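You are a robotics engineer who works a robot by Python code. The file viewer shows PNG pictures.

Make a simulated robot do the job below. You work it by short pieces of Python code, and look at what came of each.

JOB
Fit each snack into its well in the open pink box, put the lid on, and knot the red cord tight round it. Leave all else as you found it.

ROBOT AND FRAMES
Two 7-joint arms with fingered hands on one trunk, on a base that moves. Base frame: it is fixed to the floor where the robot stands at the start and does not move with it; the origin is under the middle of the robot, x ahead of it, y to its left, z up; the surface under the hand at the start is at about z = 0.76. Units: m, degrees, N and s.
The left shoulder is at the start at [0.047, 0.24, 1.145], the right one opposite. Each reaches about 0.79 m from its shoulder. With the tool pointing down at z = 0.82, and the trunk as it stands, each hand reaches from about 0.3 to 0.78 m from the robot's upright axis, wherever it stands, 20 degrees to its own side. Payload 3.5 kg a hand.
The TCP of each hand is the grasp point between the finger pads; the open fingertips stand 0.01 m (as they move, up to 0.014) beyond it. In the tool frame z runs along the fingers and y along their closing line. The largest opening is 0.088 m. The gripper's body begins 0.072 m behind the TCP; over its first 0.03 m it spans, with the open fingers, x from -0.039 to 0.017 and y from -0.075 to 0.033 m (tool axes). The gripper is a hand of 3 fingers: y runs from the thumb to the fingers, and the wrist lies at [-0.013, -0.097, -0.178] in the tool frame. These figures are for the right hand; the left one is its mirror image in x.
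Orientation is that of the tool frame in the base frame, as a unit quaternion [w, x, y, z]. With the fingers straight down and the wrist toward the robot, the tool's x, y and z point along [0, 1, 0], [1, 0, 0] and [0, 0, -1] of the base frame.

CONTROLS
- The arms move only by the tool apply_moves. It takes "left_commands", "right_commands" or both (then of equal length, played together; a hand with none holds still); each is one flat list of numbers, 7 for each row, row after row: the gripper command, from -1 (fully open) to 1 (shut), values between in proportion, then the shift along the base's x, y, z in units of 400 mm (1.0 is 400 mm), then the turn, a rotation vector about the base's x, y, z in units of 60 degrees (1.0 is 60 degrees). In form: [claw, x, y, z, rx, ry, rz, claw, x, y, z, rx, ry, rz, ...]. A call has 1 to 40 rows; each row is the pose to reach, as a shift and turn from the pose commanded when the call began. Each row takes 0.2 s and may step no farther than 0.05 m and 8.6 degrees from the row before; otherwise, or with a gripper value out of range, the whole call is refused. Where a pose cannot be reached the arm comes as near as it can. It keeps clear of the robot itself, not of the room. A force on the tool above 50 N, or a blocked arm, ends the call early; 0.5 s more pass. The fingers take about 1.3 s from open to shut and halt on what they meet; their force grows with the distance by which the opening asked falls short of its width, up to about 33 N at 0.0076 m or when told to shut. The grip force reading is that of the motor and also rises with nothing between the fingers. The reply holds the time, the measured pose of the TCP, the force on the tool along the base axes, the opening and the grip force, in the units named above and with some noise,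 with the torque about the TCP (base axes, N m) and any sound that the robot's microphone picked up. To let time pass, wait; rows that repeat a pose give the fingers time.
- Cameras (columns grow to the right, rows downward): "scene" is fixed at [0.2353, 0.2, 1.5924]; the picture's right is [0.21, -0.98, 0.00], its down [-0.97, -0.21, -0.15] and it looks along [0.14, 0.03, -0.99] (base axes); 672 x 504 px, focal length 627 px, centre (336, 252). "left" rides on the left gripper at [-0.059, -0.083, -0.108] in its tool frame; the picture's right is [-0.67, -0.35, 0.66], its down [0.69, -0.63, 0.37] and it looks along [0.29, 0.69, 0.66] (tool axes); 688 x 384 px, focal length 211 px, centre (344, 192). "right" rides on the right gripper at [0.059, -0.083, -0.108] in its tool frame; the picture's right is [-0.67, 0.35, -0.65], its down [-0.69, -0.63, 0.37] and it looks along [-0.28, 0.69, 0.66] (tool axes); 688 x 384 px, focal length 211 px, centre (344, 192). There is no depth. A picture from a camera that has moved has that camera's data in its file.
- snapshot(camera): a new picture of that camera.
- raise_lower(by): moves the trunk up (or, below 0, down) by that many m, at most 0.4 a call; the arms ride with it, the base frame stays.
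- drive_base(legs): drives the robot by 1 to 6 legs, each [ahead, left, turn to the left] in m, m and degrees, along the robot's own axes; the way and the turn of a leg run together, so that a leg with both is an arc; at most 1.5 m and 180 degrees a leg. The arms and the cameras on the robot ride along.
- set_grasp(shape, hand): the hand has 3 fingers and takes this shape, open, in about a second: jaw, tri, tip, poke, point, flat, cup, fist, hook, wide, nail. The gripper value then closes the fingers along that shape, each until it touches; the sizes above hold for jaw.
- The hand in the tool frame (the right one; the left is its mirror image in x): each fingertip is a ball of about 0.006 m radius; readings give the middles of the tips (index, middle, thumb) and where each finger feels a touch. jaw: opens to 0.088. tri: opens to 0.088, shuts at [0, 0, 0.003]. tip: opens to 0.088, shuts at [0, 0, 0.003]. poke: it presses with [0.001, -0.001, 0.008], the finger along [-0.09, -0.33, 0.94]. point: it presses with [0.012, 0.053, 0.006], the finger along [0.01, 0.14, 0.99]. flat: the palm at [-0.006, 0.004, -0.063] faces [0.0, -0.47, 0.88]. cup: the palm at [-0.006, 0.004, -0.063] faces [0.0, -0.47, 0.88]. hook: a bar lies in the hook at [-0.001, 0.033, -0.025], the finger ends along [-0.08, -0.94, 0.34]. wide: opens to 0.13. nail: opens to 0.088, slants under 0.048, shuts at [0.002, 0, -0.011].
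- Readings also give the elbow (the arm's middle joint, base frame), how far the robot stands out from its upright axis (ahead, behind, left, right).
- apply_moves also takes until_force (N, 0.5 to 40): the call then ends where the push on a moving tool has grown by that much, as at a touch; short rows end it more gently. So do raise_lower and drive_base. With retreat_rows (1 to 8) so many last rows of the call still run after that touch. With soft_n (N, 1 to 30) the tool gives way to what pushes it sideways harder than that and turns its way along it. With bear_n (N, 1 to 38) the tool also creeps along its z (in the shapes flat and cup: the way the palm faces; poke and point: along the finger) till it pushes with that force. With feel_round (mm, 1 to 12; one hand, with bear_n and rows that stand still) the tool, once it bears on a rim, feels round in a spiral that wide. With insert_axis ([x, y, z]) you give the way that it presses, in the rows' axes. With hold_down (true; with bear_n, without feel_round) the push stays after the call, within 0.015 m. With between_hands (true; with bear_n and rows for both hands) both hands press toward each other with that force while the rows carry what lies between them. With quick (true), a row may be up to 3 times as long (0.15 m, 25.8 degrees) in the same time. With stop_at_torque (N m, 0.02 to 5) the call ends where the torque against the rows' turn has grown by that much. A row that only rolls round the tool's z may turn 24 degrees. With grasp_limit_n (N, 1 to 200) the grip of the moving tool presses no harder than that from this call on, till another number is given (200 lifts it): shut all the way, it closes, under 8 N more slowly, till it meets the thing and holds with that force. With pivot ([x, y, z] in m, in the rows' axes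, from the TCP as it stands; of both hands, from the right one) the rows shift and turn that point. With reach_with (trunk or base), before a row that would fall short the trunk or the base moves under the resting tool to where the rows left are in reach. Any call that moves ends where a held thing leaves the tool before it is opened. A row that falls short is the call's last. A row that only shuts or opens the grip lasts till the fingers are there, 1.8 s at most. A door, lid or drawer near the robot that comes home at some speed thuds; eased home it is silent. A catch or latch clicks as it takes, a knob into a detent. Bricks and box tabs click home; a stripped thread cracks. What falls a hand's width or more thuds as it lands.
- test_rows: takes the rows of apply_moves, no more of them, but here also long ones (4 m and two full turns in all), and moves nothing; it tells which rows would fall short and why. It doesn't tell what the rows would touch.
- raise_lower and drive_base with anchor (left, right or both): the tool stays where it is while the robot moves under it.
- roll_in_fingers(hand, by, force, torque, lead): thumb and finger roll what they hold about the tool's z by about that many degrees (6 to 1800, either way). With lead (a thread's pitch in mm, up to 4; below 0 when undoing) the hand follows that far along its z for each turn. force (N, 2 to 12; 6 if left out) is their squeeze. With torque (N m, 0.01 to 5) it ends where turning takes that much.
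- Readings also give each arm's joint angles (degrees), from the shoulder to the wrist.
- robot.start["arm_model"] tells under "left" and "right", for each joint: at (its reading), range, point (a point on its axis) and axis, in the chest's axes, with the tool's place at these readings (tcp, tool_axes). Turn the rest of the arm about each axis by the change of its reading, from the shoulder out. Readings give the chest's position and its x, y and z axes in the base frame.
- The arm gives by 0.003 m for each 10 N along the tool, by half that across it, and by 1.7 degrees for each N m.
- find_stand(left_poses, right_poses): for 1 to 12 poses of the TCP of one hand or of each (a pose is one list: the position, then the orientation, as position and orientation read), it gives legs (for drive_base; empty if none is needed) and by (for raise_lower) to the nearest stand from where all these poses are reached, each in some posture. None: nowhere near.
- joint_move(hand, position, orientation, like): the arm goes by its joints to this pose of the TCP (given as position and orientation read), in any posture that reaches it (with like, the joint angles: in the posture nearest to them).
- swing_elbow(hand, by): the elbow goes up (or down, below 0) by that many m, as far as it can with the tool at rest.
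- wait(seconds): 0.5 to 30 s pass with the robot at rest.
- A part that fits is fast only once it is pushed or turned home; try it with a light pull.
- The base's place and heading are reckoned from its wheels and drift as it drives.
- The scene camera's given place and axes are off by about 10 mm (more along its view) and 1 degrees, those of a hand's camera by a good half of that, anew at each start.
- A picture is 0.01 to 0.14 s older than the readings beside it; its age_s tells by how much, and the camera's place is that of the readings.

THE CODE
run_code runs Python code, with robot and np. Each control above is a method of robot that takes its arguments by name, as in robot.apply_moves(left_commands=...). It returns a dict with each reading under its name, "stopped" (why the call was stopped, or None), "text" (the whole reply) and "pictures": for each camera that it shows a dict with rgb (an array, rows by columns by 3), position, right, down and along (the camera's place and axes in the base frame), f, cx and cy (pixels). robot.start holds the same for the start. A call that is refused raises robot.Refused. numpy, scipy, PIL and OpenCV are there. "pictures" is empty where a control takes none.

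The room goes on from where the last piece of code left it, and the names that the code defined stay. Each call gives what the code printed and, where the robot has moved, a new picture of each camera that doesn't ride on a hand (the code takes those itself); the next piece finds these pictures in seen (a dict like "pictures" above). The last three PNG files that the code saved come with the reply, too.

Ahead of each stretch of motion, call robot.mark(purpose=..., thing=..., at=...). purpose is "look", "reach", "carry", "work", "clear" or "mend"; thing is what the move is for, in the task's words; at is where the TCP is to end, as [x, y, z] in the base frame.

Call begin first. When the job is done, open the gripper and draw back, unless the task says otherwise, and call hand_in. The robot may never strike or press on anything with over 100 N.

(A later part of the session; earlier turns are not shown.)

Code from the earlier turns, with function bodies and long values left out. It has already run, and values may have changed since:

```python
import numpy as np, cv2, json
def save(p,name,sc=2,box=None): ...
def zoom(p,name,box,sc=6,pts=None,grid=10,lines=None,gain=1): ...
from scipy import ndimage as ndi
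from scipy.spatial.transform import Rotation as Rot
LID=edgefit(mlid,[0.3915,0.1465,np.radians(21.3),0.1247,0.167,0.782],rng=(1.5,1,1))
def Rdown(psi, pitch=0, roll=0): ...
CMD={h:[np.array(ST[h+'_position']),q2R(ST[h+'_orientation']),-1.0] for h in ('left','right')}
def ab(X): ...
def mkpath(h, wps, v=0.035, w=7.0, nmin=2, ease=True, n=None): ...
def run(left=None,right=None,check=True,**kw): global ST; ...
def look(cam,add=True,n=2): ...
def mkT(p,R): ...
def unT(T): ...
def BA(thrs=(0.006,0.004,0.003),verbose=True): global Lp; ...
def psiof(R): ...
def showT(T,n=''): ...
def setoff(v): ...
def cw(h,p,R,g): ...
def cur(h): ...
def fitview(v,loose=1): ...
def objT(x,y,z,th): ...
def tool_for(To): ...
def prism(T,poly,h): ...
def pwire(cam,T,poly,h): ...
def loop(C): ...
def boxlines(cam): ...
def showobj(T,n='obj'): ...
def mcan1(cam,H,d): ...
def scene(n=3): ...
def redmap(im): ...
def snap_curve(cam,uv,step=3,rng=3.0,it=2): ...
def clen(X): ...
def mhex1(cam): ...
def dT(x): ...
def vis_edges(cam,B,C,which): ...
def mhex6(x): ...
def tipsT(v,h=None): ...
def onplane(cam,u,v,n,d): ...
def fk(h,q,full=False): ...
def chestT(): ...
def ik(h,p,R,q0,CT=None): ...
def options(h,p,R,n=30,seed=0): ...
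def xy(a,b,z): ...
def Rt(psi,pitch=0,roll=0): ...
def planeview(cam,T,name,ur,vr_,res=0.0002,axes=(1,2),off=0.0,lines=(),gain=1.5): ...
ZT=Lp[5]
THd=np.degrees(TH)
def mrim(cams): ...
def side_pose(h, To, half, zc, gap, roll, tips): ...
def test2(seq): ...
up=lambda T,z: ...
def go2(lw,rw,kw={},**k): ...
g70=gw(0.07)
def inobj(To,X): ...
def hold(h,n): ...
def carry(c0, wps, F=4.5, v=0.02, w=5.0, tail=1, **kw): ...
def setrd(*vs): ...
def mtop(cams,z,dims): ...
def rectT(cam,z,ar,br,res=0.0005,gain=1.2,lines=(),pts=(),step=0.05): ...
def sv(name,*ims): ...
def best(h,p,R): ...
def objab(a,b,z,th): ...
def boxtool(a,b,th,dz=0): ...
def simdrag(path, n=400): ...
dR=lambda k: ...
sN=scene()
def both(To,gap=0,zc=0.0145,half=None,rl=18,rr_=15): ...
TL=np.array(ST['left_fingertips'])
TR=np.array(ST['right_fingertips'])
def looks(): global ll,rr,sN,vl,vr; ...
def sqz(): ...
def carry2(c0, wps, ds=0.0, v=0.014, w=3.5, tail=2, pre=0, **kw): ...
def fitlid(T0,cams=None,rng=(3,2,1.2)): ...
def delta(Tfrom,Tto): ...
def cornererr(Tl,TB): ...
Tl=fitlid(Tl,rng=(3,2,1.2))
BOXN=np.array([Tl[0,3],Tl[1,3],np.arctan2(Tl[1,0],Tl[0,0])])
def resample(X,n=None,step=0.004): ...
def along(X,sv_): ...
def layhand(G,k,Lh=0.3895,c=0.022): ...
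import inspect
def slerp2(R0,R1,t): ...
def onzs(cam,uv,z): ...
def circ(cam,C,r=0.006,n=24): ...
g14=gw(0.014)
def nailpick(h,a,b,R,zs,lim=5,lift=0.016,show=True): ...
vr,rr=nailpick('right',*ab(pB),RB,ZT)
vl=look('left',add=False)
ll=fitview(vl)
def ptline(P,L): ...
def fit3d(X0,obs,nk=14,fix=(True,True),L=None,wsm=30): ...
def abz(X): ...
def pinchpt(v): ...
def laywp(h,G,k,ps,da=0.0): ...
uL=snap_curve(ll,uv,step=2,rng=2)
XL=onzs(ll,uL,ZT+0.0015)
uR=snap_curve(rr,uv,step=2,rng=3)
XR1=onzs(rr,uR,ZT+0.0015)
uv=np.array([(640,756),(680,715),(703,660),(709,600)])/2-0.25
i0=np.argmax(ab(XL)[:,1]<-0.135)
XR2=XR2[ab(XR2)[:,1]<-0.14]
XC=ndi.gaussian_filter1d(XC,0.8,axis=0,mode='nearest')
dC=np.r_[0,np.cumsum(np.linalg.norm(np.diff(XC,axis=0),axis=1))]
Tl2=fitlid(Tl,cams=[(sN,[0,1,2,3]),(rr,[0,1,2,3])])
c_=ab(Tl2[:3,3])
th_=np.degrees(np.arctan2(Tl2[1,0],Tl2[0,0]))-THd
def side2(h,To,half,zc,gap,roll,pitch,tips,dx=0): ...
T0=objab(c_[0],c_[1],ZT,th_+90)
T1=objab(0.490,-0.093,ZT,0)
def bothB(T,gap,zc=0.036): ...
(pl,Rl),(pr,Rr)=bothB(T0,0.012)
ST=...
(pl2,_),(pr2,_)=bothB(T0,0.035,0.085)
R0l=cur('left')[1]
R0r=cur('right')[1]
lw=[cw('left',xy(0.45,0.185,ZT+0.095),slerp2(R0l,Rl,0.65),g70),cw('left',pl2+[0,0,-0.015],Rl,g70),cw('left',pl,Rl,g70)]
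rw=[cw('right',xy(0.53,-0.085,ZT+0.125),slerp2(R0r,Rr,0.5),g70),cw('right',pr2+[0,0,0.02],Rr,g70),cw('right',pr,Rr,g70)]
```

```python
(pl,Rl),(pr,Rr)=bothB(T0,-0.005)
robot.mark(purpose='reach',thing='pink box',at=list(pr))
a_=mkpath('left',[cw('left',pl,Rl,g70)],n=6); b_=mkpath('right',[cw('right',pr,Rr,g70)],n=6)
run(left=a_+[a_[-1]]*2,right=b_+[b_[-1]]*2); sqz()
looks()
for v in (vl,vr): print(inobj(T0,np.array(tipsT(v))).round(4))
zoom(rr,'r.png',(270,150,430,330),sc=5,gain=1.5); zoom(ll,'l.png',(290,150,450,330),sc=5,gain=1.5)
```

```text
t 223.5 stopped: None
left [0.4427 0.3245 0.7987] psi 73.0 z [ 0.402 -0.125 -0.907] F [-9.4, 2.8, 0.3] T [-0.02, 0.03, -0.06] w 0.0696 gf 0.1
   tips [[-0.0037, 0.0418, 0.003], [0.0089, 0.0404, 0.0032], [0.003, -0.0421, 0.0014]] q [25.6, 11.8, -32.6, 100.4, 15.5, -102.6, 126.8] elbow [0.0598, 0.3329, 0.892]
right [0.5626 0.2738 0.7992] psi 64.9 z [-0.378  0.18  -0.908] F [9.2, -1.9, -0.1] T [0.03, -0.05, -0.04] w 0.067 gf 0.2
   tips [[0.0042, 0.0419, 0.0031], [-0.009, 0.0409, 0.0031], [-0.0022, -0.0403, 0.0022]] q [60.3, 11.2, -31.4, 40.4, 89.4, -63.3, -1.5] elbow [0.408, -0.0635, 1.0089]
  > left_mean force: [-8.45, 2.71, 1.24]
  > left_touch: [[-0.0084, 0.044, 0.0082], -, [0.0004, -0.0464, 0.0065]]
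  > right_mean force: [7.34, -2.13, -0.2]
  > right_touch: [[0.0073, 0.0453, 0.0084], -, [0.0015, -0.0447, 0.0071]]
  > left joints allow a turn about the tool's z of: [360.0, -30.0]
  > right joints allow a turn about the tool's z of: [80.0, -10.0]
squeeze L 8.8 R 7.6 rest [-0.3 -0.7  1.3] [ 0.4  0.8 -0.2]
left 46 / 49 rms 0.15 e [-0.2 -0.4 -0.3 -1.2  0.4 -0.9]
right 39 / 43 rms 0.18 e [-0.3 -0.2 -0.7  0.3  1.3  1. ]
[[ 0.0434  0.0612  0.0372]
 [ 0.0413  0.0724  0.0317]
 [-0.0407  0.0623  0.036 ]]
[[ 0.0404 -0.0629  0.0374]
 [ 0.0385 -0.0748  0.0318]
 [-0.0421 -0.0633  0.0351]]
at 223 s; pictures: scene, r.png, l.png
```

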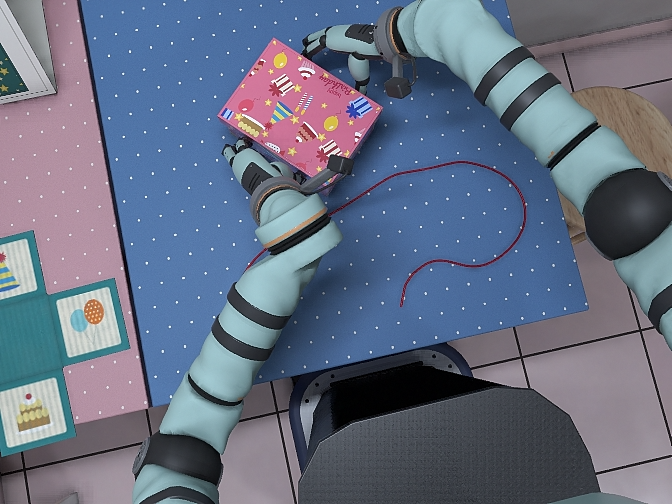

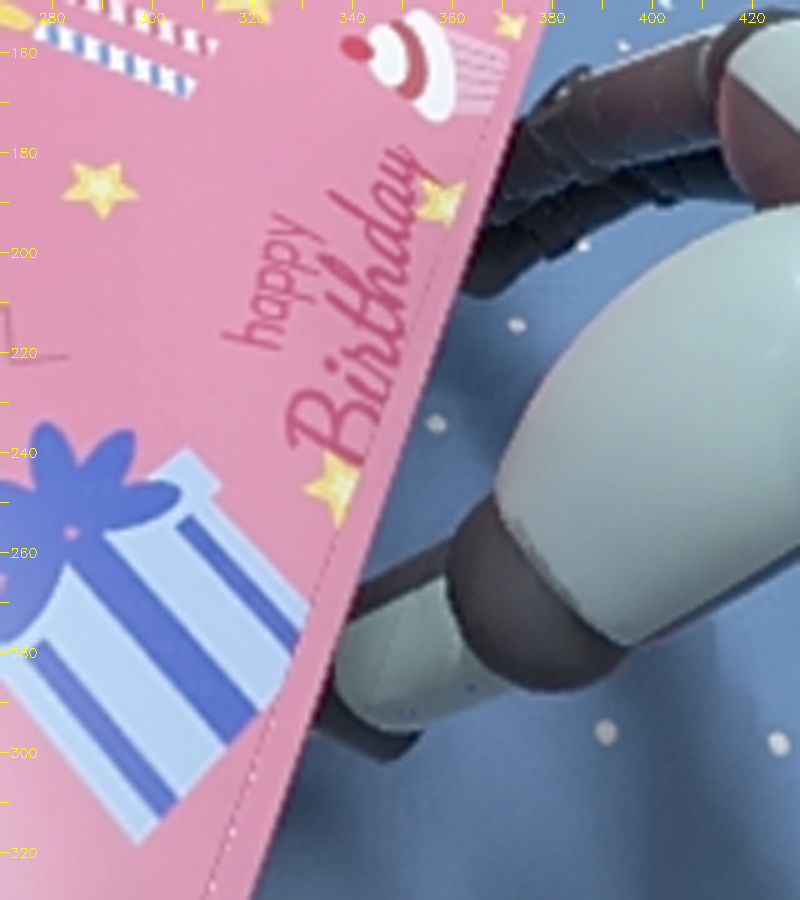

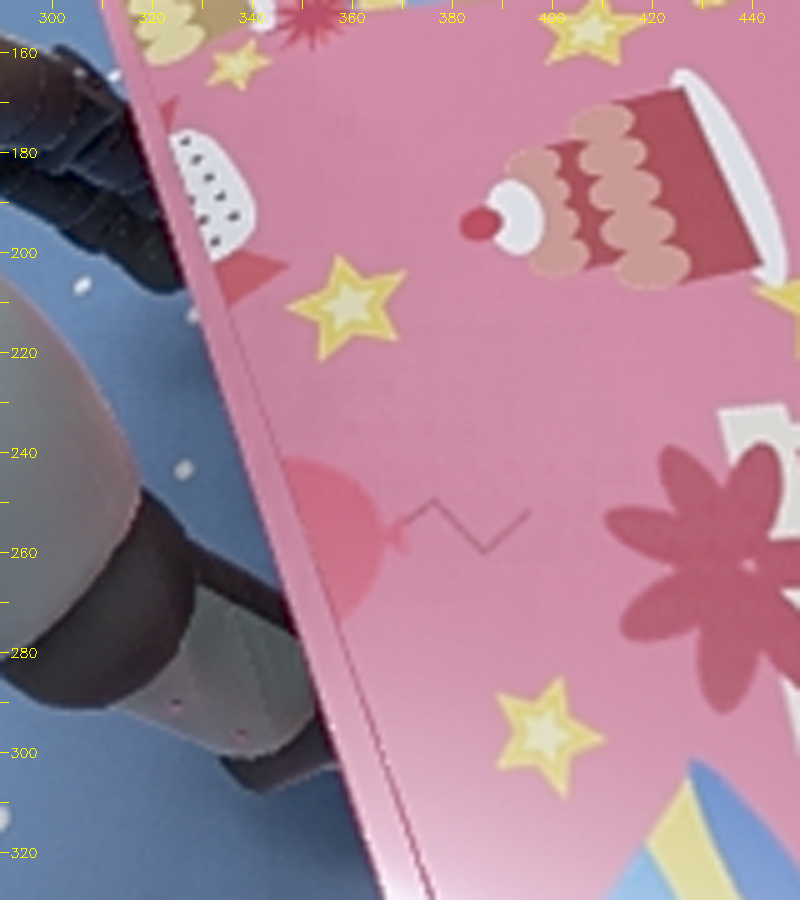

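```python
c0=xy(c_[0],c_[1],ZT+0.036)
robot.mark(purpose='carry',thing='pink box',at=list(side2('right',T1,0.059,0.036,-0.007,25,0,TR)[0]))
carry2(c0,[([0,0,0.016],[0,0,0])],ds=0.002,v=0.005,pre=2,tail=3)
looks()
Tl3=fitlid(mkT([0,0,0.015],Rot.identity())@Tl2,cams=[(sN,[0,1,2,3]),(rr,[0,1,2,3]),(ll,[0,1,2,3])],rng=(5,3,1.5))
print(ab(Tl3[:3,3]),Tl3[2,3]-Tl2[2,3],np.degrees(Rot.from_matrix(Tl2[:3,:3].T@Tl3[:3,:3]).as_rotvec()))
for v in (vl,vr): print(inobj(Tl3,np.array(tipsT(v))).round(4))
save(rr,'r.png'); save(ll,'l.png')
```

```text
t 225.8 stopped: None
left [0.444  0.3228 0.8136] psi 72.6 z [ 0.399 -0.12  -0.909] F [-10.6, 2.6, -1.4] T [0.07, 0.03, -0.16] w 0.07 gf 0.0
   tips [[-0.0054, 0.042, 0.0034], [0.0089, 0.0404, 0.0032], [-0.0014, -0.042, 0.0027]] q [27.2, 13.2, -33.6, 102.6, 18.9, -106.8, 129.0] elbow [0.0679, 0.3415, 0.8946]
right [0.5624 0.2732 0.8145] psi 65.1 z [-0.385  0.177 -0.906] F [11.2, -3.1, -1.5] T [-0.07, -0.04, -0.08] w 0.0724 gf 5.0
   tips [[0.0021, 0.042, 0.0036], [-0.0093, 0.0387, 0.0029], [-0.0063, -0.0371, 0.0033]] q [60.2, 12.8, -32.0, 44.6, 89.2, -65.8, 3.1] elbow [0.4116, -0.0697, 1.0144]
  > left_mean force: [-11.88, 3.15, -1.58]
  > left_touch: [[-0.0075, 0.0452, 0.0076], -, [-0.0042, -0.0462, 0.0078]]
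  > right_mean force: [11.03, -2.96, -1.54]
  > right_touch: [[0.0047, 0.0441, 0.0072], -, [-0.0029, -0.0396, 0.0057]]
  > left joints allow a turn about the tool's z of: [360.0, -40.0]
  > right joints allow a turn about the tool's z of: [80.0, -10.0]
squeeze L 12.2 R 11.3 rest [-0.6 -1.6 -1.5] [ 0.6  1.4 -1.6]
left 35 / 36 rms 0.14 e [ 0.3  0.3 -0.1 -1.7  0.3  1.3]
right 42 / 46 rms 0.16 e [-0.2  0.4 -1.1 -1.5  0.7 -1.5]
n 138 med 0.1 rms 0.25
[0.5843 0.0616] 0.01504090828334581 [-0.1863  1.8134  0.9901]
[[-0.0602  0.0425 -0.0198]
 [-0.073   0.0404 -0.026 ]
 [-0.0605 -0.0415 -0.0214]]
[[ 0.0626  0.0372 -0.0179]
 [ 0.0731  0.033  -0.0217]
 [ 0.0637 -0.0422 -0.0208]]
at 226 s; pictures: scene, r.png, l.png
```

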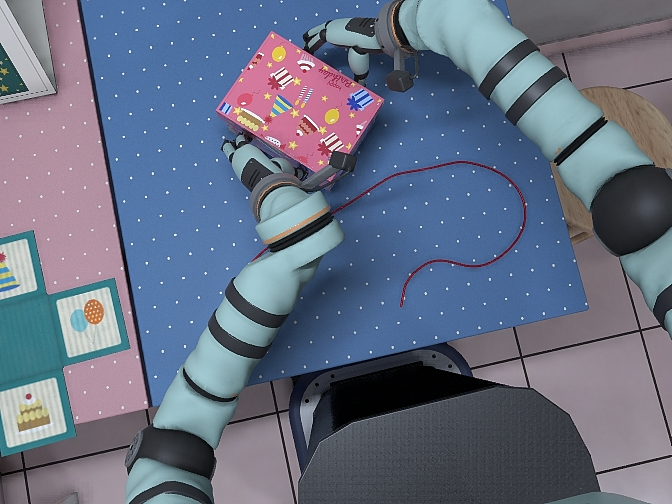

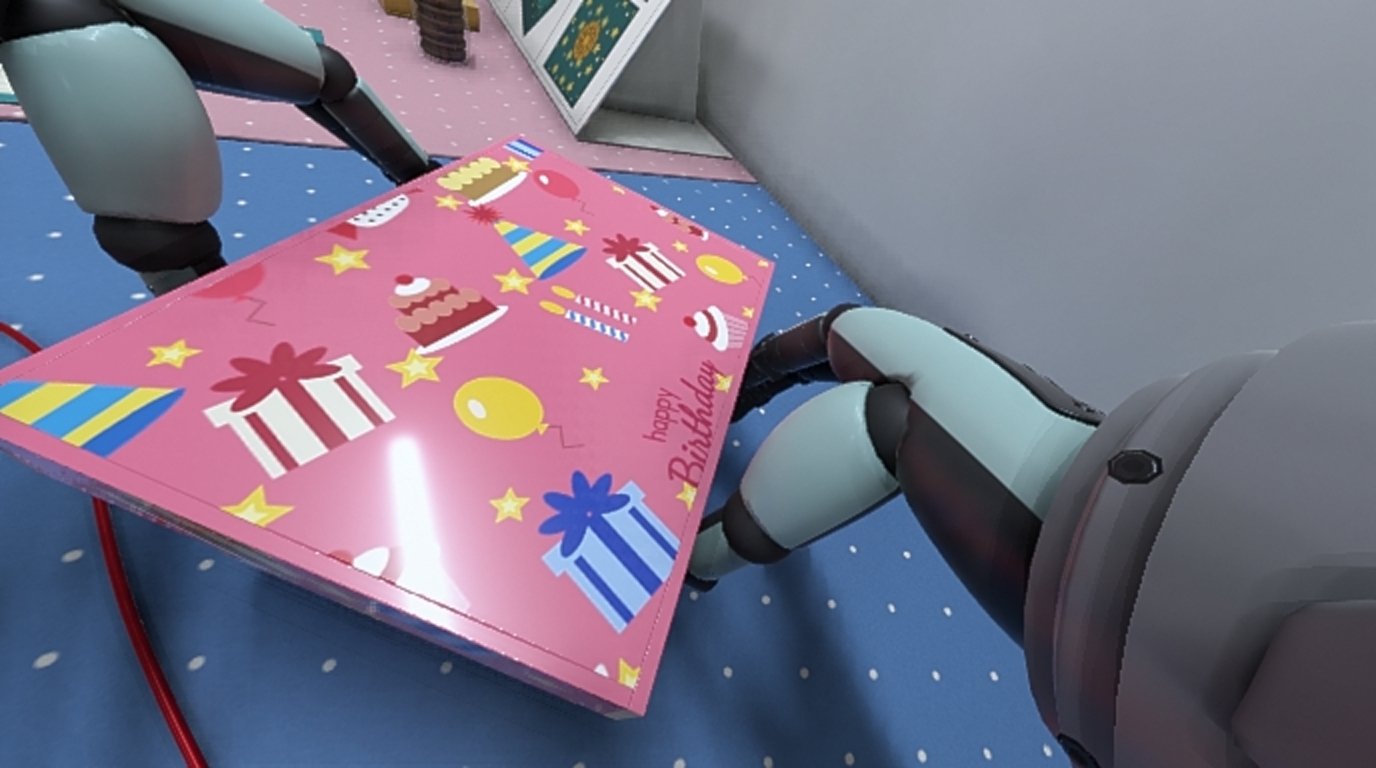

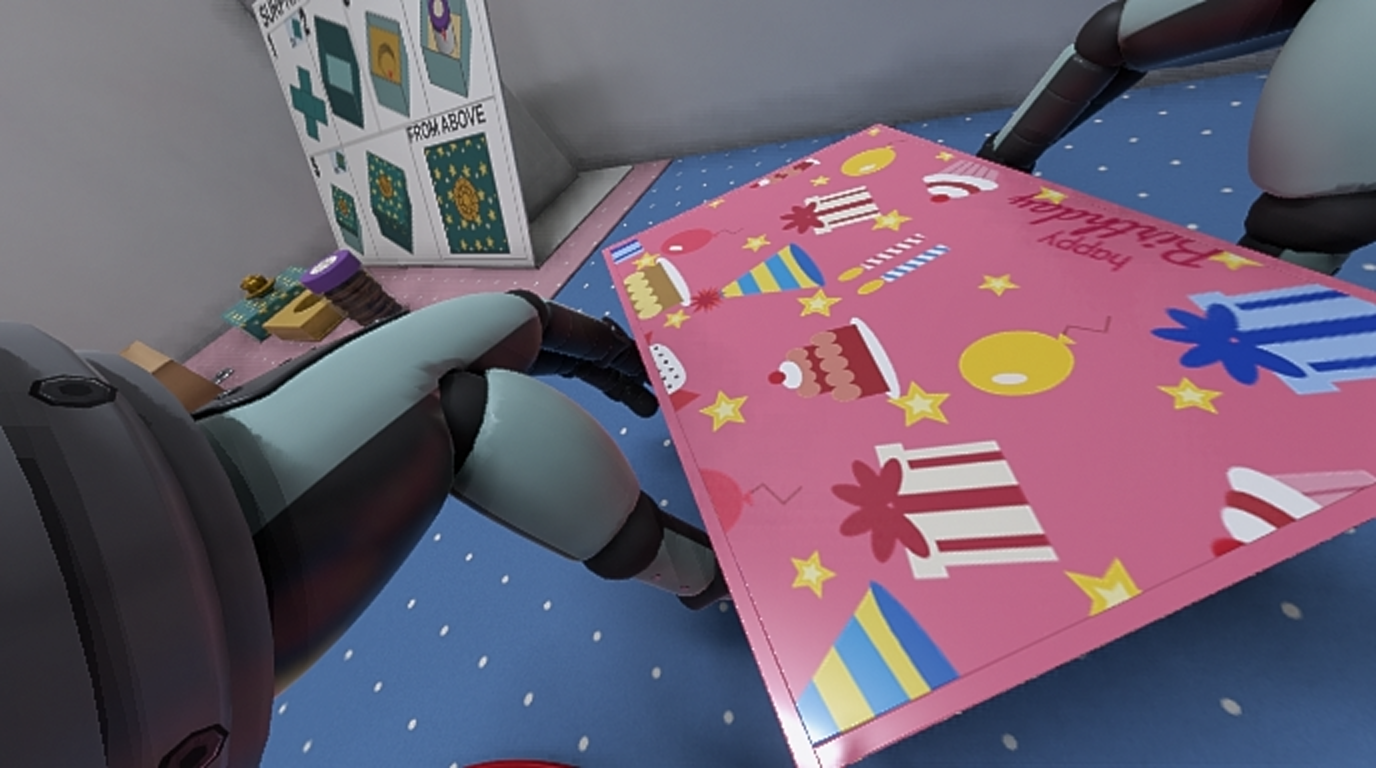

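```python
cb=(Tl3@np.array([0,0,-0.02,1]))[:3]; thb=np.degrees(np.arctan2(Tl3[1,0],Tl3[0,0]))-THd
d=xy(0.490,-0.093,cb[2])-cb; dth=np.radians(-90-thb); print(d,np.degrees(dth))
carry2(cb,[(d*0.15+[0,0,0.010],[0,0,dth*0.15]),(d*0.85+[0,0,0.010],[0,0,dth*0.85]),(d+[0,0,-0.004],[0,0,dth])],v=0.012,w=3.2,tail=2)
looks()
Tg=mkT(cb+d+[0,0,-0.004],Rot.from_rotvec([0,0,dth]))@mkT(-cb,Rot.identity())@Tl3
Tl4=fitlid(Tg,cams=[(sN,[0,1,2,3]),(rr,[0,1,2,3]),(ll,[0,1,2,3])],rng=(5,3,1.5))
print(ab(Tl4[:3,3]),Tl4[2,3]-Tl2[2,3],np.degrees(np.arctan2(Tl4[1,0],Tl4[0,0]))-THd,Tl4[:3,2])
for v in (vl,vr): print(inobj(Tl4,np.array(tipsT(v))).round(4))
save(rr,'r.png'); save(ll,'l.png')
```

```text
[-0.0207 -0.1801  0.    ] -45.25211610352724
t 230.3 stopped: None
left [0.4596 0.1796 0.8094] psi 27.9 z [ 0.196 -0.371 -0.908] F [-3.0, 8.2, -1.9] T [0.05, 0.03, 0.11] w 0.0694 gf 0.1
   tips [[-0.0054, 0.042, 0.0034], [0.0089, 0.0404, 0.0032], [-0.0003, -0.0409, 0.0016]] q [37.2, 19.3, -50.5, 101.7, 32.3, -80.8, 100.6] elbow [0.1006, 0.3725, 0.9278]
right [0.5077 0.06   0.809 ] psi 19.9 z [-0.145  0.395 -0.907] F [3.1, -9.1, -1.0] T [-0.04, 0.02, -0.08] w 0.0723 gf 5.1
   tips [[0.0014, 0.0405, 0.0048], [-0.0093, 0.0387, 0.0029], [-0.0063, -0.0371, 0.0033]] q [15.0, 36.4, -24.3, 115.1, 45.4, -72.3, 74.9] elbow [0.3052, -0.3024, 0.9237]
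  > left_mean force: [-3.7, 9.45, -1.27]
  > left_touch: [[-0.0081, 0.0437, 0.0081], -, [-0.0027, -0.0444, 0.0069]]
  > right_mean force: [3.91, -9.06, -1.73]
  > right_touch: [[0.0054, 0.0419, 0.0078], -, [-0.0037, -0.0392, 0.0066]]
  > left joints allow a turn about the tool's z of: [260.0, -50.0]
  > right joints allow a turn about the tool's z of: [80.0, -40.0]
squeeze L 10.1 R 9.9 rest [ 0.1  0.  -1.3] [ 0.2  0.1 -1.7]
left 43 / 45 rms 0.14 e [-0.9 -1.2 -0.1  1.1 -0.4  1.1]
right 83 / 95 rms 0.28 e [ 1.8 -0.   0.2 -0.8  1.3 -0.6]
n 124 med 0.2 rms 0.5
[ 0.4907 -0.0935] 0.011040154179506767 -89.53547505123512 [ 0.0153 -0.0373  0.9992]
[[-0.0594  0.0438 -0.0207]
 [-0.0721  0.0417 -0.027 ]
 [-0.061  -0.0392 -0.0212]]
[[ 0.0636  0.0376 -0.019 ]
 [ 0.074   0.0348 -0.0213]
 [ 0.0642 -0.0404 -0.0205]]
at 230 s; pictures: scene, r.png, l.png
```

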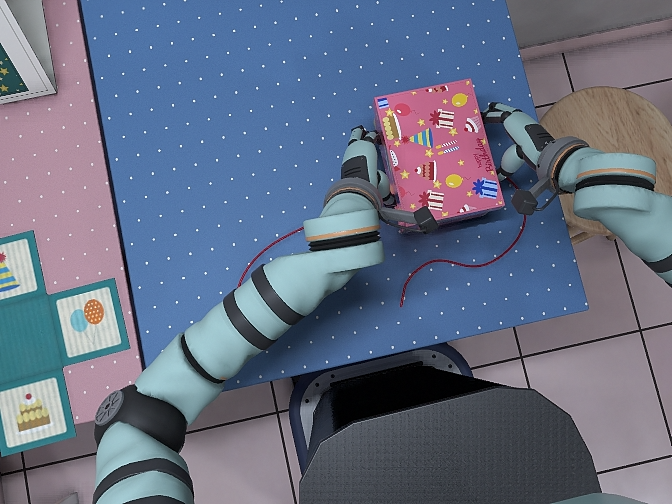

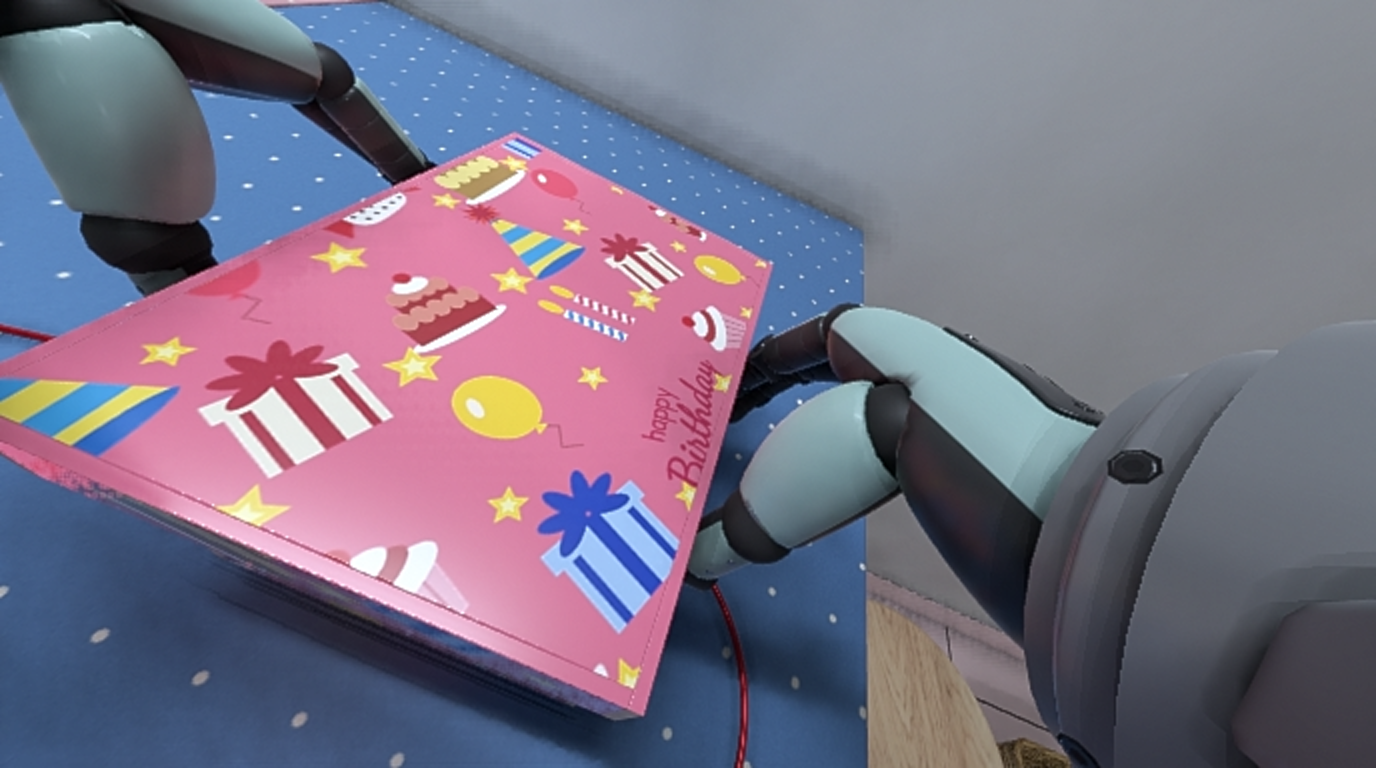

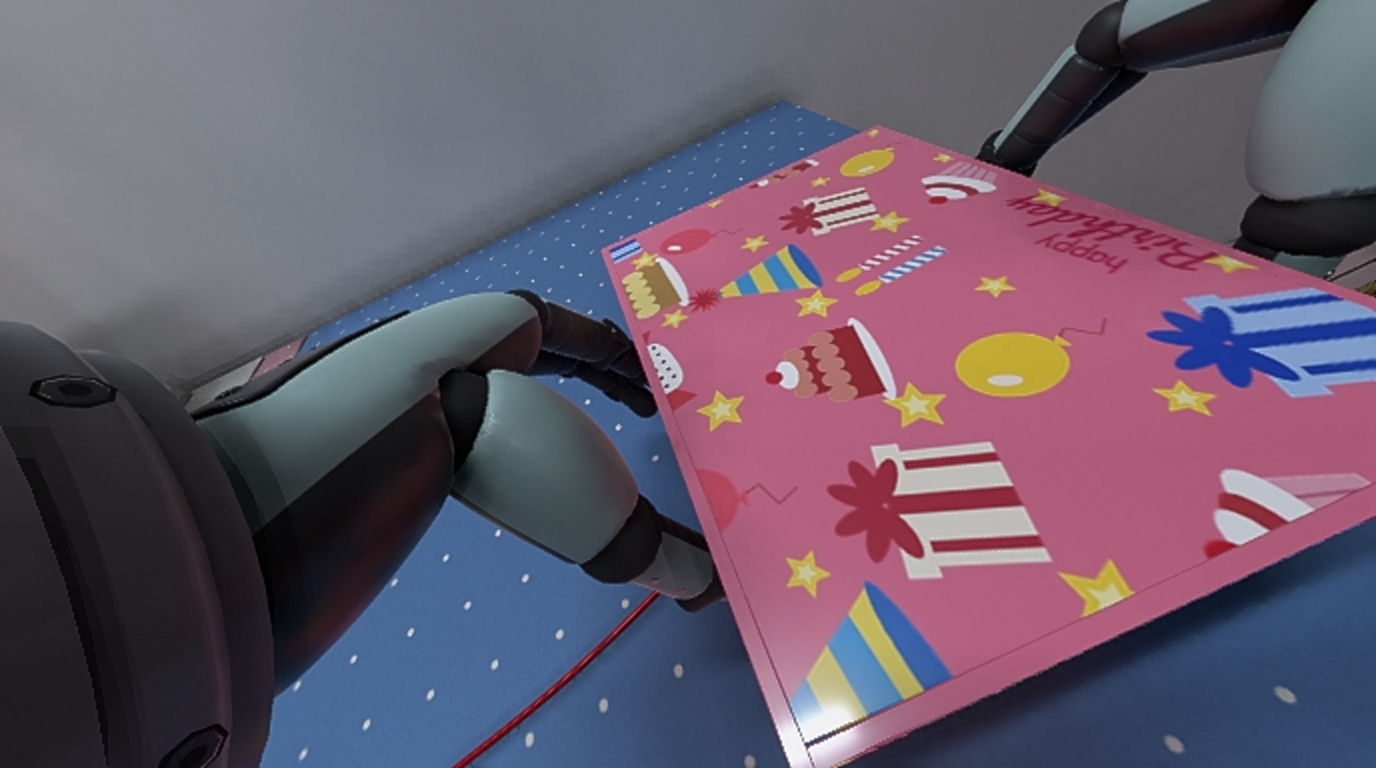

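```python
cb=(Tl4@np.array([0,0,-0.02,1]))[:3]
carry2(cb,[([0,0,-0.0095],[0,0,0])],v=0.003,tail=2)
robot.mark(purpose='clear',thing='pink box',at=list(xy(0.46,-0.21,ZT+0.10)))
pl,Rl=cur('left'); pr,Rr=cur('right'); eb=xy(0,1,0); ea=xy(1,0,0); ez=np.array([0,0,1.])
lw=[cw('left',pl+eb*0.009,Rl,g70),cw('left',pl+eb*0.03+ez*0.01,Rl,g70),cw('left',xy(0.43,0.05,ZT+0.075),Rt(-35,0,-8),g70)]
rw=[cw('right',pr-eb*0.009,Rr,g70),cw('right',pr-eb*0.03+ez*0.01,Rr,g70),cw('right',xy(0.46,-0.235,ZT+0.085),Rt(30,0,8),g70)]
a_=mkpath('left',lw[:1],n=3); b_=mkpath('right',rw[:1],n=3)
sv_={h:list(CMD[h]) for h in CMD}; CMD['left']=list(lw[0]); CMD['right']=list(rw[0])
a_+=mkpath('left',lw[1:],n=9); b_+=mkpath('right',rw[1:],n=9); CMD.update(sv_)
run(left=a_,right=b_)
looks(); setoff(vl); setoff(vr)
Tl5=fitlid(mkT([0,0,-0.009],Rot.identity())@Tl4,cams=[(sN,[0,1,2,3]),(rr,[0,1,2,3]),(ll,[0,1,2,3])],rng=(5,3,1.5))
print(ab(Tl5[:3,3]),Tl5[2,3]-Tl2[2,3],np.degrees(np.arctan2(Tl5[1,0],Tl5[0,0]))-THd,ab(Tl5[:3,2]))
save(rr,'r.png'); save(ll,'l.png')
```

```text
t 232.0 stopped: None
left [0.4582 0.1804 0.801 ] psi 28.0 z [ 0.196 -0.369 -0.909] F [-4.4, 11.6, -0.3] T [0.02, 0.03, 0.1] w 0.069 gf 0.0
   tips [[-0.0054, 0.042, 0.0034], [0.0089, 0.0404, 0.0032], [-0.0002, -0.0419, 0.0027]] q [36.8, 19.2, -51.0, 100.5, 31.1, -78.9, 100.1] elbow [0.0978, 0.3754, 0.9264]
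right [0.5086 0.0607 0.8027] psi 19.6 z [-0.142  0.395 -0.908] F [3.5, -8.9, 2.5] T [-0.01, -0.03, -0.01] w 0.0722 gf 5.0
   tips [[0.0032, 0.0395, 0.0044], [-0.0093, 0.0387, 0.0029], [-0.0052, -0.037, 0.0031]] q [14.6, 36.1, -24.6, 114.0, 44.3, -70.8, 74.1] elbow [0.3039, -0.3025, 0.9247]
  > left_mean force: [-4.12, 10.72, 0.61]
  > left_touch: [[-0.0079, 0.044, 0.0082], -, [-0.0039, -0.0466, 0.0066]]
  > right_mean force: [3.15, -8.31, 2.85]
  > right_touch: [[0.0064, 0.0421, 0.0073], -, [-0.0023, -0.0397, 0.0082]]
  > left joints allow a turn about the tool's z of: [270.0, -50.0]
  > right joints allow a turn about the tool's z of: [80.0, -40.0]
squeeze L 11.5 R 8.9 rest [0.3 0.1 0.8] [-0.3 -0.1  2.7]
t 233.4 stopped: stopped in row 5 (right hand): the held thing left the tool; the commanded pose is now the measured one
left [0.454  0.186  0.8034] psi 27.7 z [ 0.194 -0.377 -0.906] F [0.1, 0.1, 0.4] T [0.0, 0.02, 0.03] w 0.07 gf 0.1
   tips [[-0.0054, 0.042, 0.0034], [0.0089, 0.0404, 0.0032], [-0.0011, -0.0422, 0.002]] q [35.9, 20.6, -50.2, 102.1, 32.0, -78.5, 99.2] elbow [0.0914, 0.3792, 0.9263]
right [0.5131 0.0526 0.8006] psi 19.9 z [-0.145  0.395 -0.907] F [-0.4, 0.7, -0.5] T [0.0, 0.0, 0.01] w 0.0717 gf 0.1
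   tips [[0.0049, 0.0395, 0.0039], [-0.0092, 0.0397, 0.0035], [-0.0005, -0.0405, 0.0032]] q [13.9, 37.4, -24.0, 113.9, 45.4, -69.4, 72.9] elbow [0.3051, -0.3098, 0.929]
  > left joints allow a turn about the tool's z of: [270.0, -50.0]
  > right joints allow a turn about the tool's z of: [80.0, -40.0]
  > stopped in row 5 (right hand): the held thing left the tool; the commanded pose is now the measured one
left 61 / 63 rms 0.44 e [ 0.6  0.4  0.8  0.1 -2.4  2. ]
right 87 / 97 rms 0.23 e [ 0.1 -0.8 -0.7  0.3 -0.   0.1]
off left [ 0.0472 -0.2571  0.4189] [ 0.0607 -0.156  -0.3358]
off right [-0.8254 -0.0129  0.799 ] [-0.0897  0.0268 -0.0366]
n 132 med 0.16 rms 0.45
[ 0.4914 -0.0943] 0.002294545266301906 -89.89164150868649 [-0.0221 -0.0023]
at 233 s; pictures: scene, r.png, l.png
```

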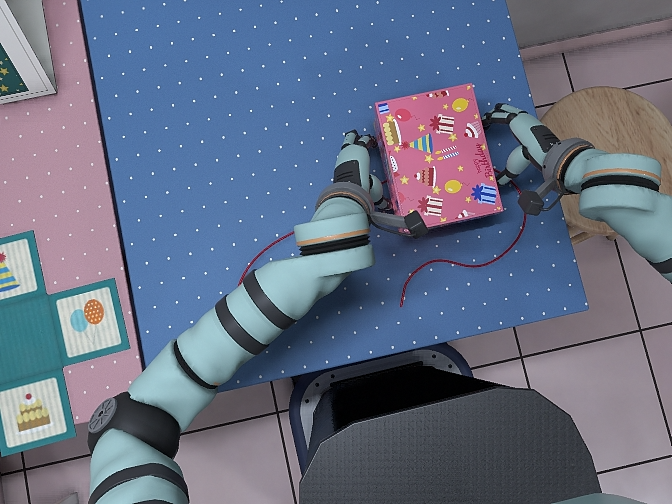

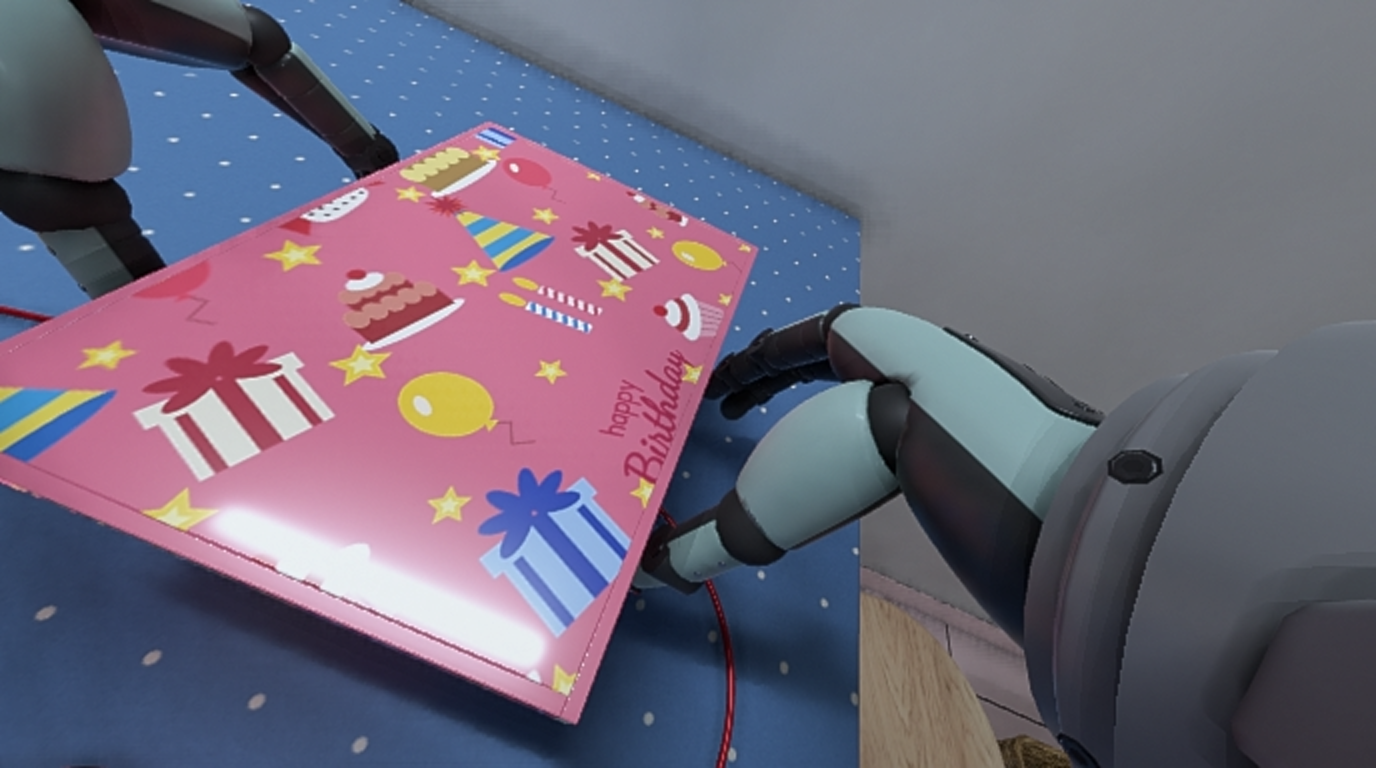

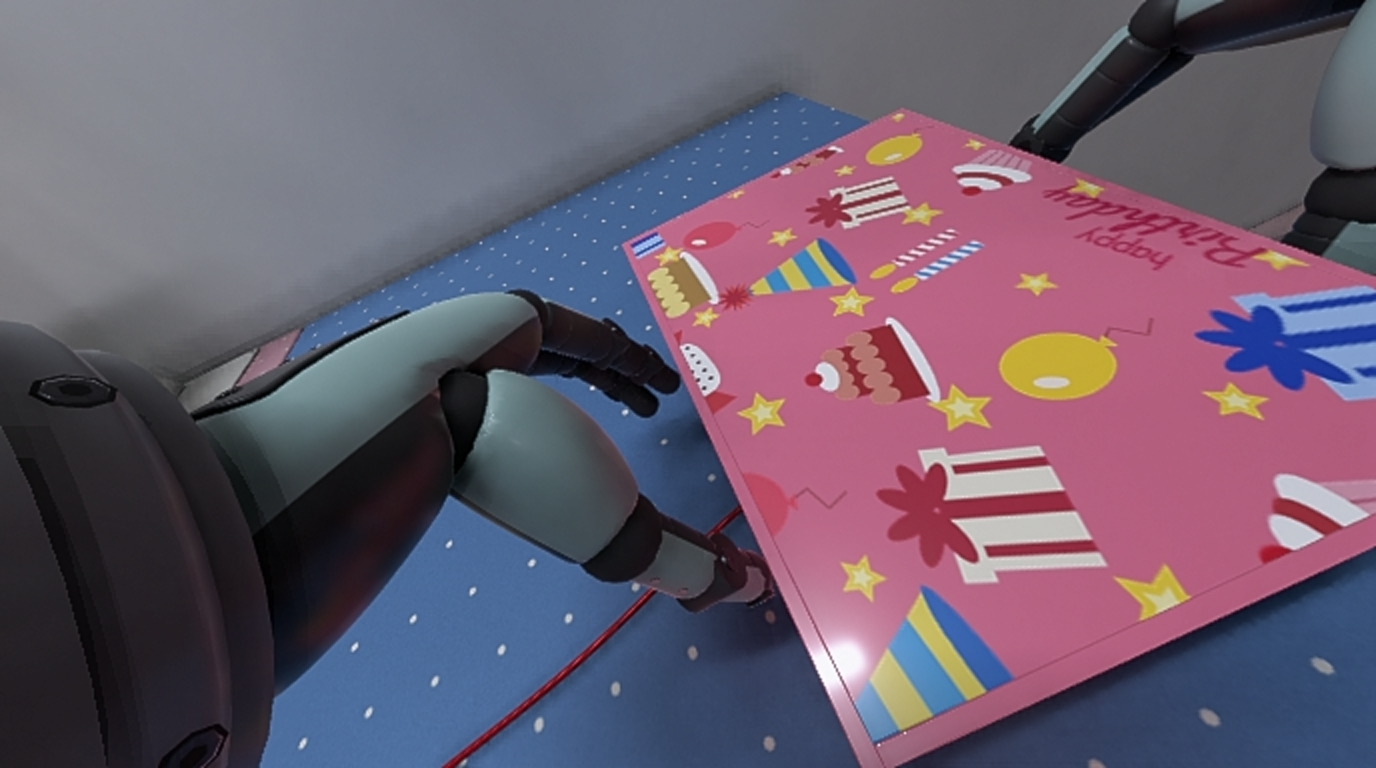

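```python
pl,Rl=cur('left'); pr,Rr=cur('right')
pB,hB=along(XC,dC[-1]-0.033); pA,hA=along(XC,0.07); print(ab(pB),hB,ab(pA),hA)
robot.mark(purpose='reach',thing='red cord',at=list(pB+[0,0,-0.004]))
lw=[cw('left',pl+eb*0.02+ez*0.008,Rl,g70),cw('left',xy(0.43,0.055,ZT+0.07),Rt(-45,0,-8),g70)]
rw=[cw('right',pr-eb*0.02+ez*0.008,Rr,g70),cw('right',xy(0.44,-0.24,ZT+0.075),Rt(42,0,8),g70)]
go2(lw,rw,v=0.028,w=8)
for h in ('left','right'):
    ST=robot.set_grasp(shape='nail',hand=h); CMD[h][2]=-1.0
RB=Rt(-124)
lw=[cw('left',xy(0.36,0.01,ZT+0.055),Rt(-100),g14),cw('left',xy(*ab(pB),ZT+0.008),RB,g14)]
rw=[cw('right',xy(0.385,-0.275,ZT+0.085),Rt(70),g14)]
go2(lw,rw,v=0.025,w=8)
looks(); setoff(vl); setoff(vr)
print(abz(tipsT(vl)))
save(rr,'r.png'); save(ll,'l.png')
```

```text
[ 0.3466 -0.0302] 140.35995421467086 [0.3587 0.2008] -8.401949494775977
t 236.6 stopped: None
left [0.3663 0.2315 0.8304] psi -20.3 z [-0.053 -0.13  -0.99 ] F [0.2, -0.1, -0.2] T [0.01, 0.02, 0.0] w 0.07 gf 0.1
   tips [[-0.0054, 0.042, 0.0034], [0.0089, 0.0404, 0.0032], [-0.0005, -0.0422, 0.0029]] q [47.1, 46.7, -60.3, 116.5, 62.8, -64.1, 50.3] elbow [0.0711, 0.4943, 1.0164]
right [ 0.5    -0.0354  0.8342] psi 66.6 z [-0.13   0.053 -0.99 ] F [-0.3, 0.1, -0.1] T [-0.01, 0.0, 0.01] w 0.0719 gf 0.0
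   tips [[0.0049, 0.0395, 0.0039], [-0.0098, 0.0413, 0.0028], [-0.0004, -0.0422, 0.0028]] q [18.5, 65.5, -28.1, 115.8, 86.3, -58.7, 14.2] elbow [0.3522, -0.3871, 1.0398]
  > left joints allow a turn about the tool's z of: [270.0, -80.0]
  > right joints allow a turn about the tool's z of: [90.0, -250.0]
t 242.4 stopped: None
left [0.3275 0.1203 0.7679] psi -99.3 z [-0.008 -0.003 -1.   ] F [0.1, 0.6, -0.6] T [0.01, -0.01, 0.0] w 0.0142 gf 0.0
   tips [[-0.0022, 0.013, -0.0107], [0.0074, -0.0033, -0.0391], [-0.0021, -0.014, -0.012]] q [59.0, 27.7, -76.6, 93.2, 107.5, -66.6, -41.0] elbow [0.1673, 0.4201, 1.0155]
right [ 0.4644 -0.0902  0.8456] psi 94.7 z [-0.     0.008 -1.   ] F [0.1, 0.3, 0.7] T [0.0, 0.03, -0.02] w 0.0153 gf 0.1
   tips [[0.0022, 0.013, -0.0118], [-0.007, -0.0026, -0.0393], [0.0009, -0.0139, -0.0118]] q [9.1, 73.6, -21.6, 119.3, 106.5, -60.6, -25.7] elbow [0.3306, -0.4248, 1.0734]
  > left joints allow a turn about the tool's z of: [210.0, -140.0]
  > right joints allow a turn about the tool's z of: [150.0, -230.0]
left 27 / 30 rms 0.17 e [1.8 1.3 1.  1.  1.4 0.7]
right 64 / 64 rms 0.11 e [-1.2 -0.3 -1.8 -1.   0.2  1.1]
off left [ 0.1072  2.6507 -0.0309] [-0.1536  0.3934 -0.499 ]
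off right [-0.9154  0.5844  0.1034] [0.27   0.1185 0.0239]
[[ 0.3389 -0.0371  0.0183]
 [ 0.3563 -0.029   0.0466]
 [ 0.3541 -0.0148  0.0195]]
at 242 s; pictures: scene, r.png, l.png
```

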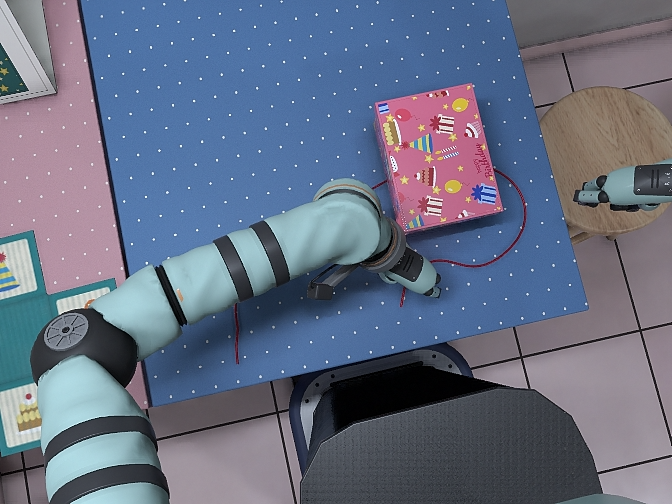

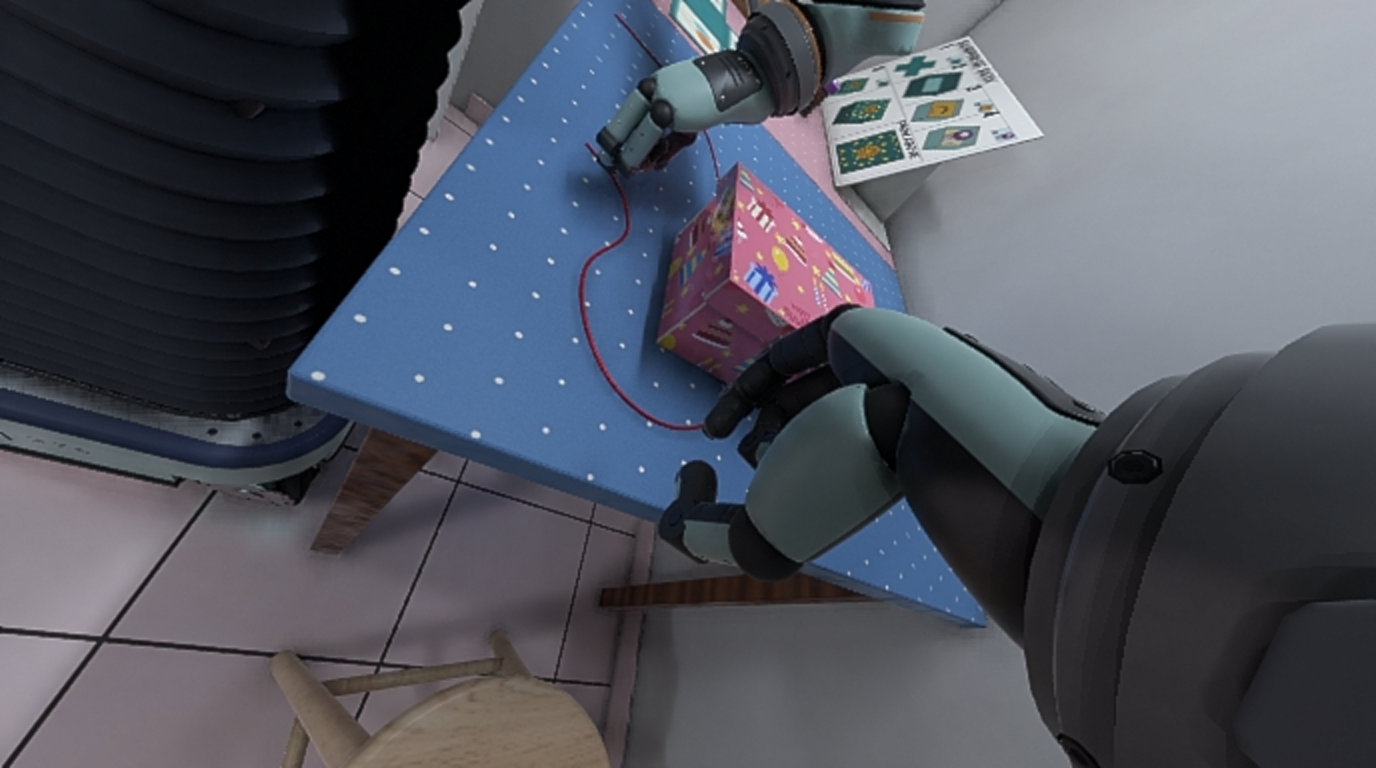

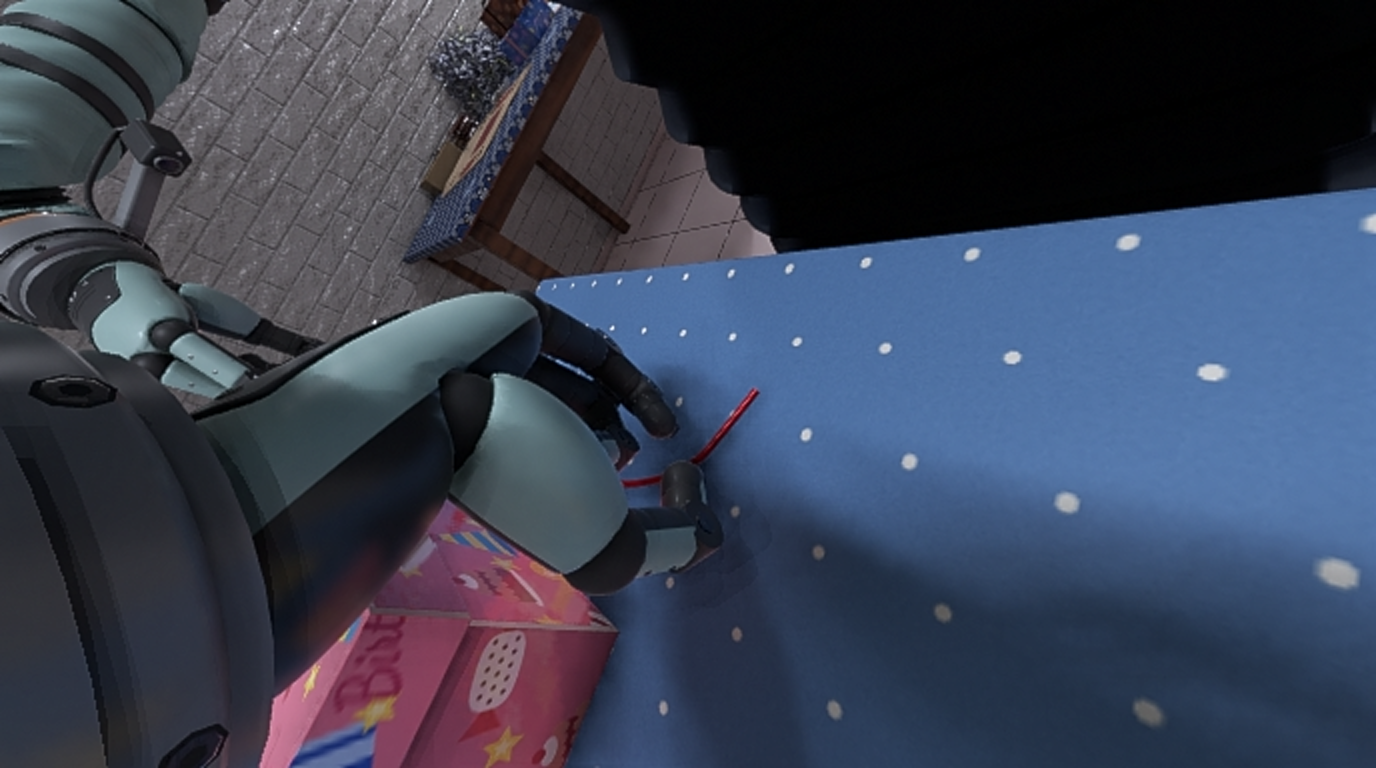

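```python
robot.mark(purpose='reach',thing='red cord',at=list(pB+[0,0,-0.004]))
vl,ll=nailpick('left',*ab(pB),RB,ZT,lim=6)
vr=look('right',add=False); rr=fitview(vr); zoom(rr,'r.png',(270,40,360,130),sc=9,gain=1.4)
```

```text
t 243.3 stopped: None
left [0.3283 0.1153 0.7603] psi -99.2 z [ 0.008  0.001 -1.   ] F [0.0, 1.3, -0.3] T [-0.04, 0.03, 0.01] w 0.0142 gf 0.0
   tips [[-0.0022, 0.013, -0.0107], [0.0074, -0.0033, -0.0391], [-0.0021, -0.014, -0.012]] q [58.3, 26.8, -77.1, 92.7, 105.4, -65.6, -41.1] elbow [0.1666, 0.4167, 1.0073]
  > left joints allow a turn about the tool's z of: [210.0, -140.0]
t 244.7 stopped: stopped in row 5 (left hand): the force on the tool changed by as much as was asked; the commanded pose now lies on the row's line, as far along as the tool got
left [0.3282 0.1149 0.7561] psi -99.3 z [ 0.008  0.001 -1.   ] F [-0.1, 0.4, 1.4] T [0.01, -0.05, -0.03] w 0.0145 gf 0.1
   tips [[-0.0022, 0.013, -0.0107], [0.0074, -0.0033, -0.0391], [-0.0021, -0.014, -0.012]] q [57.9, 26.4, -77.1, 91.9, 105.2, -65.5, -41.8] elbow [0.1654, 0.4139, 1.0062]
  > left_touch: [[-0.005, 0.011, -0.0044], -, -]
  > left joints allow a turn about the tool's z of: [210.0, -140.0]
  > stopped in row 5 (left hand): the force on the tool changed by as much as was asked; the commanded pose now lies on the row's line, as far along as the tool got
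t 246.2 stopped: None
left [0.3281 0.115  0.7558] psi -99.2 z [ 0.008  0.001 -1.   ] F [0.5, -0.6, 3.3] T [-0.02, 0.03, -0.01] w 0.0 gf 5.6
   tips [[-0.003, 0.0038, -0.0094], [0.0066, -0.0024, -0.0414], [-0.0013, -0.0066, -0.0111]] q [57.9, 26.5, -77.1, 91.8, 105.3, -65.5, -41.9] elbow [0.1654, 0.4139, 1.0062]
  > left_mean force: [0.45, -0.24, 3.44]
  > left_touch: [[-0.0067, 0.0034, -0.0047], -, -]
  > right_mean force: [-0.12, -0.1, 0.12]
  > left joints allow a turn about the tool's z of: [210.0, -140.0]
t 247.7 stopped: None
left [0.3283 0.116  0.7709] psi -99.3 z [ 0.008  0.001 -1.   ] F [0.7, 0.4, 0.0] T [-0.01, -0.03, 0.01] w 0.0 gf 5.9
   tips [[-0.0035, 0.0031, -0.0097], [0.0066, -0.0016, -0.0488], [-0.0013, -0.0066, -0.0111]] q [59.4, 27.5, -76.8, 94.2, 105.9, -66.1, -39.6] elbow [0.1702, 0.4204, 1.0145]
  > left joints allow a turn about the tool's z of: [210.0, -140.0]
left 29 / 31 rms 0.15 e [ 0.3  0.9 -0.8  0.3  1.   0.4]
[[ 0.3418 -0.0326]
 [ 0.3526 -0.0344]
 [ 0.349  -0.0258]] [0.0203 0.0595 0.0218]
right 64 / 65 rms 0.12 e [-1.1 -0.3 -1.8 -1.3  0.1  1.1]
at 248 s; pictures: scene, l.png, r.png
```

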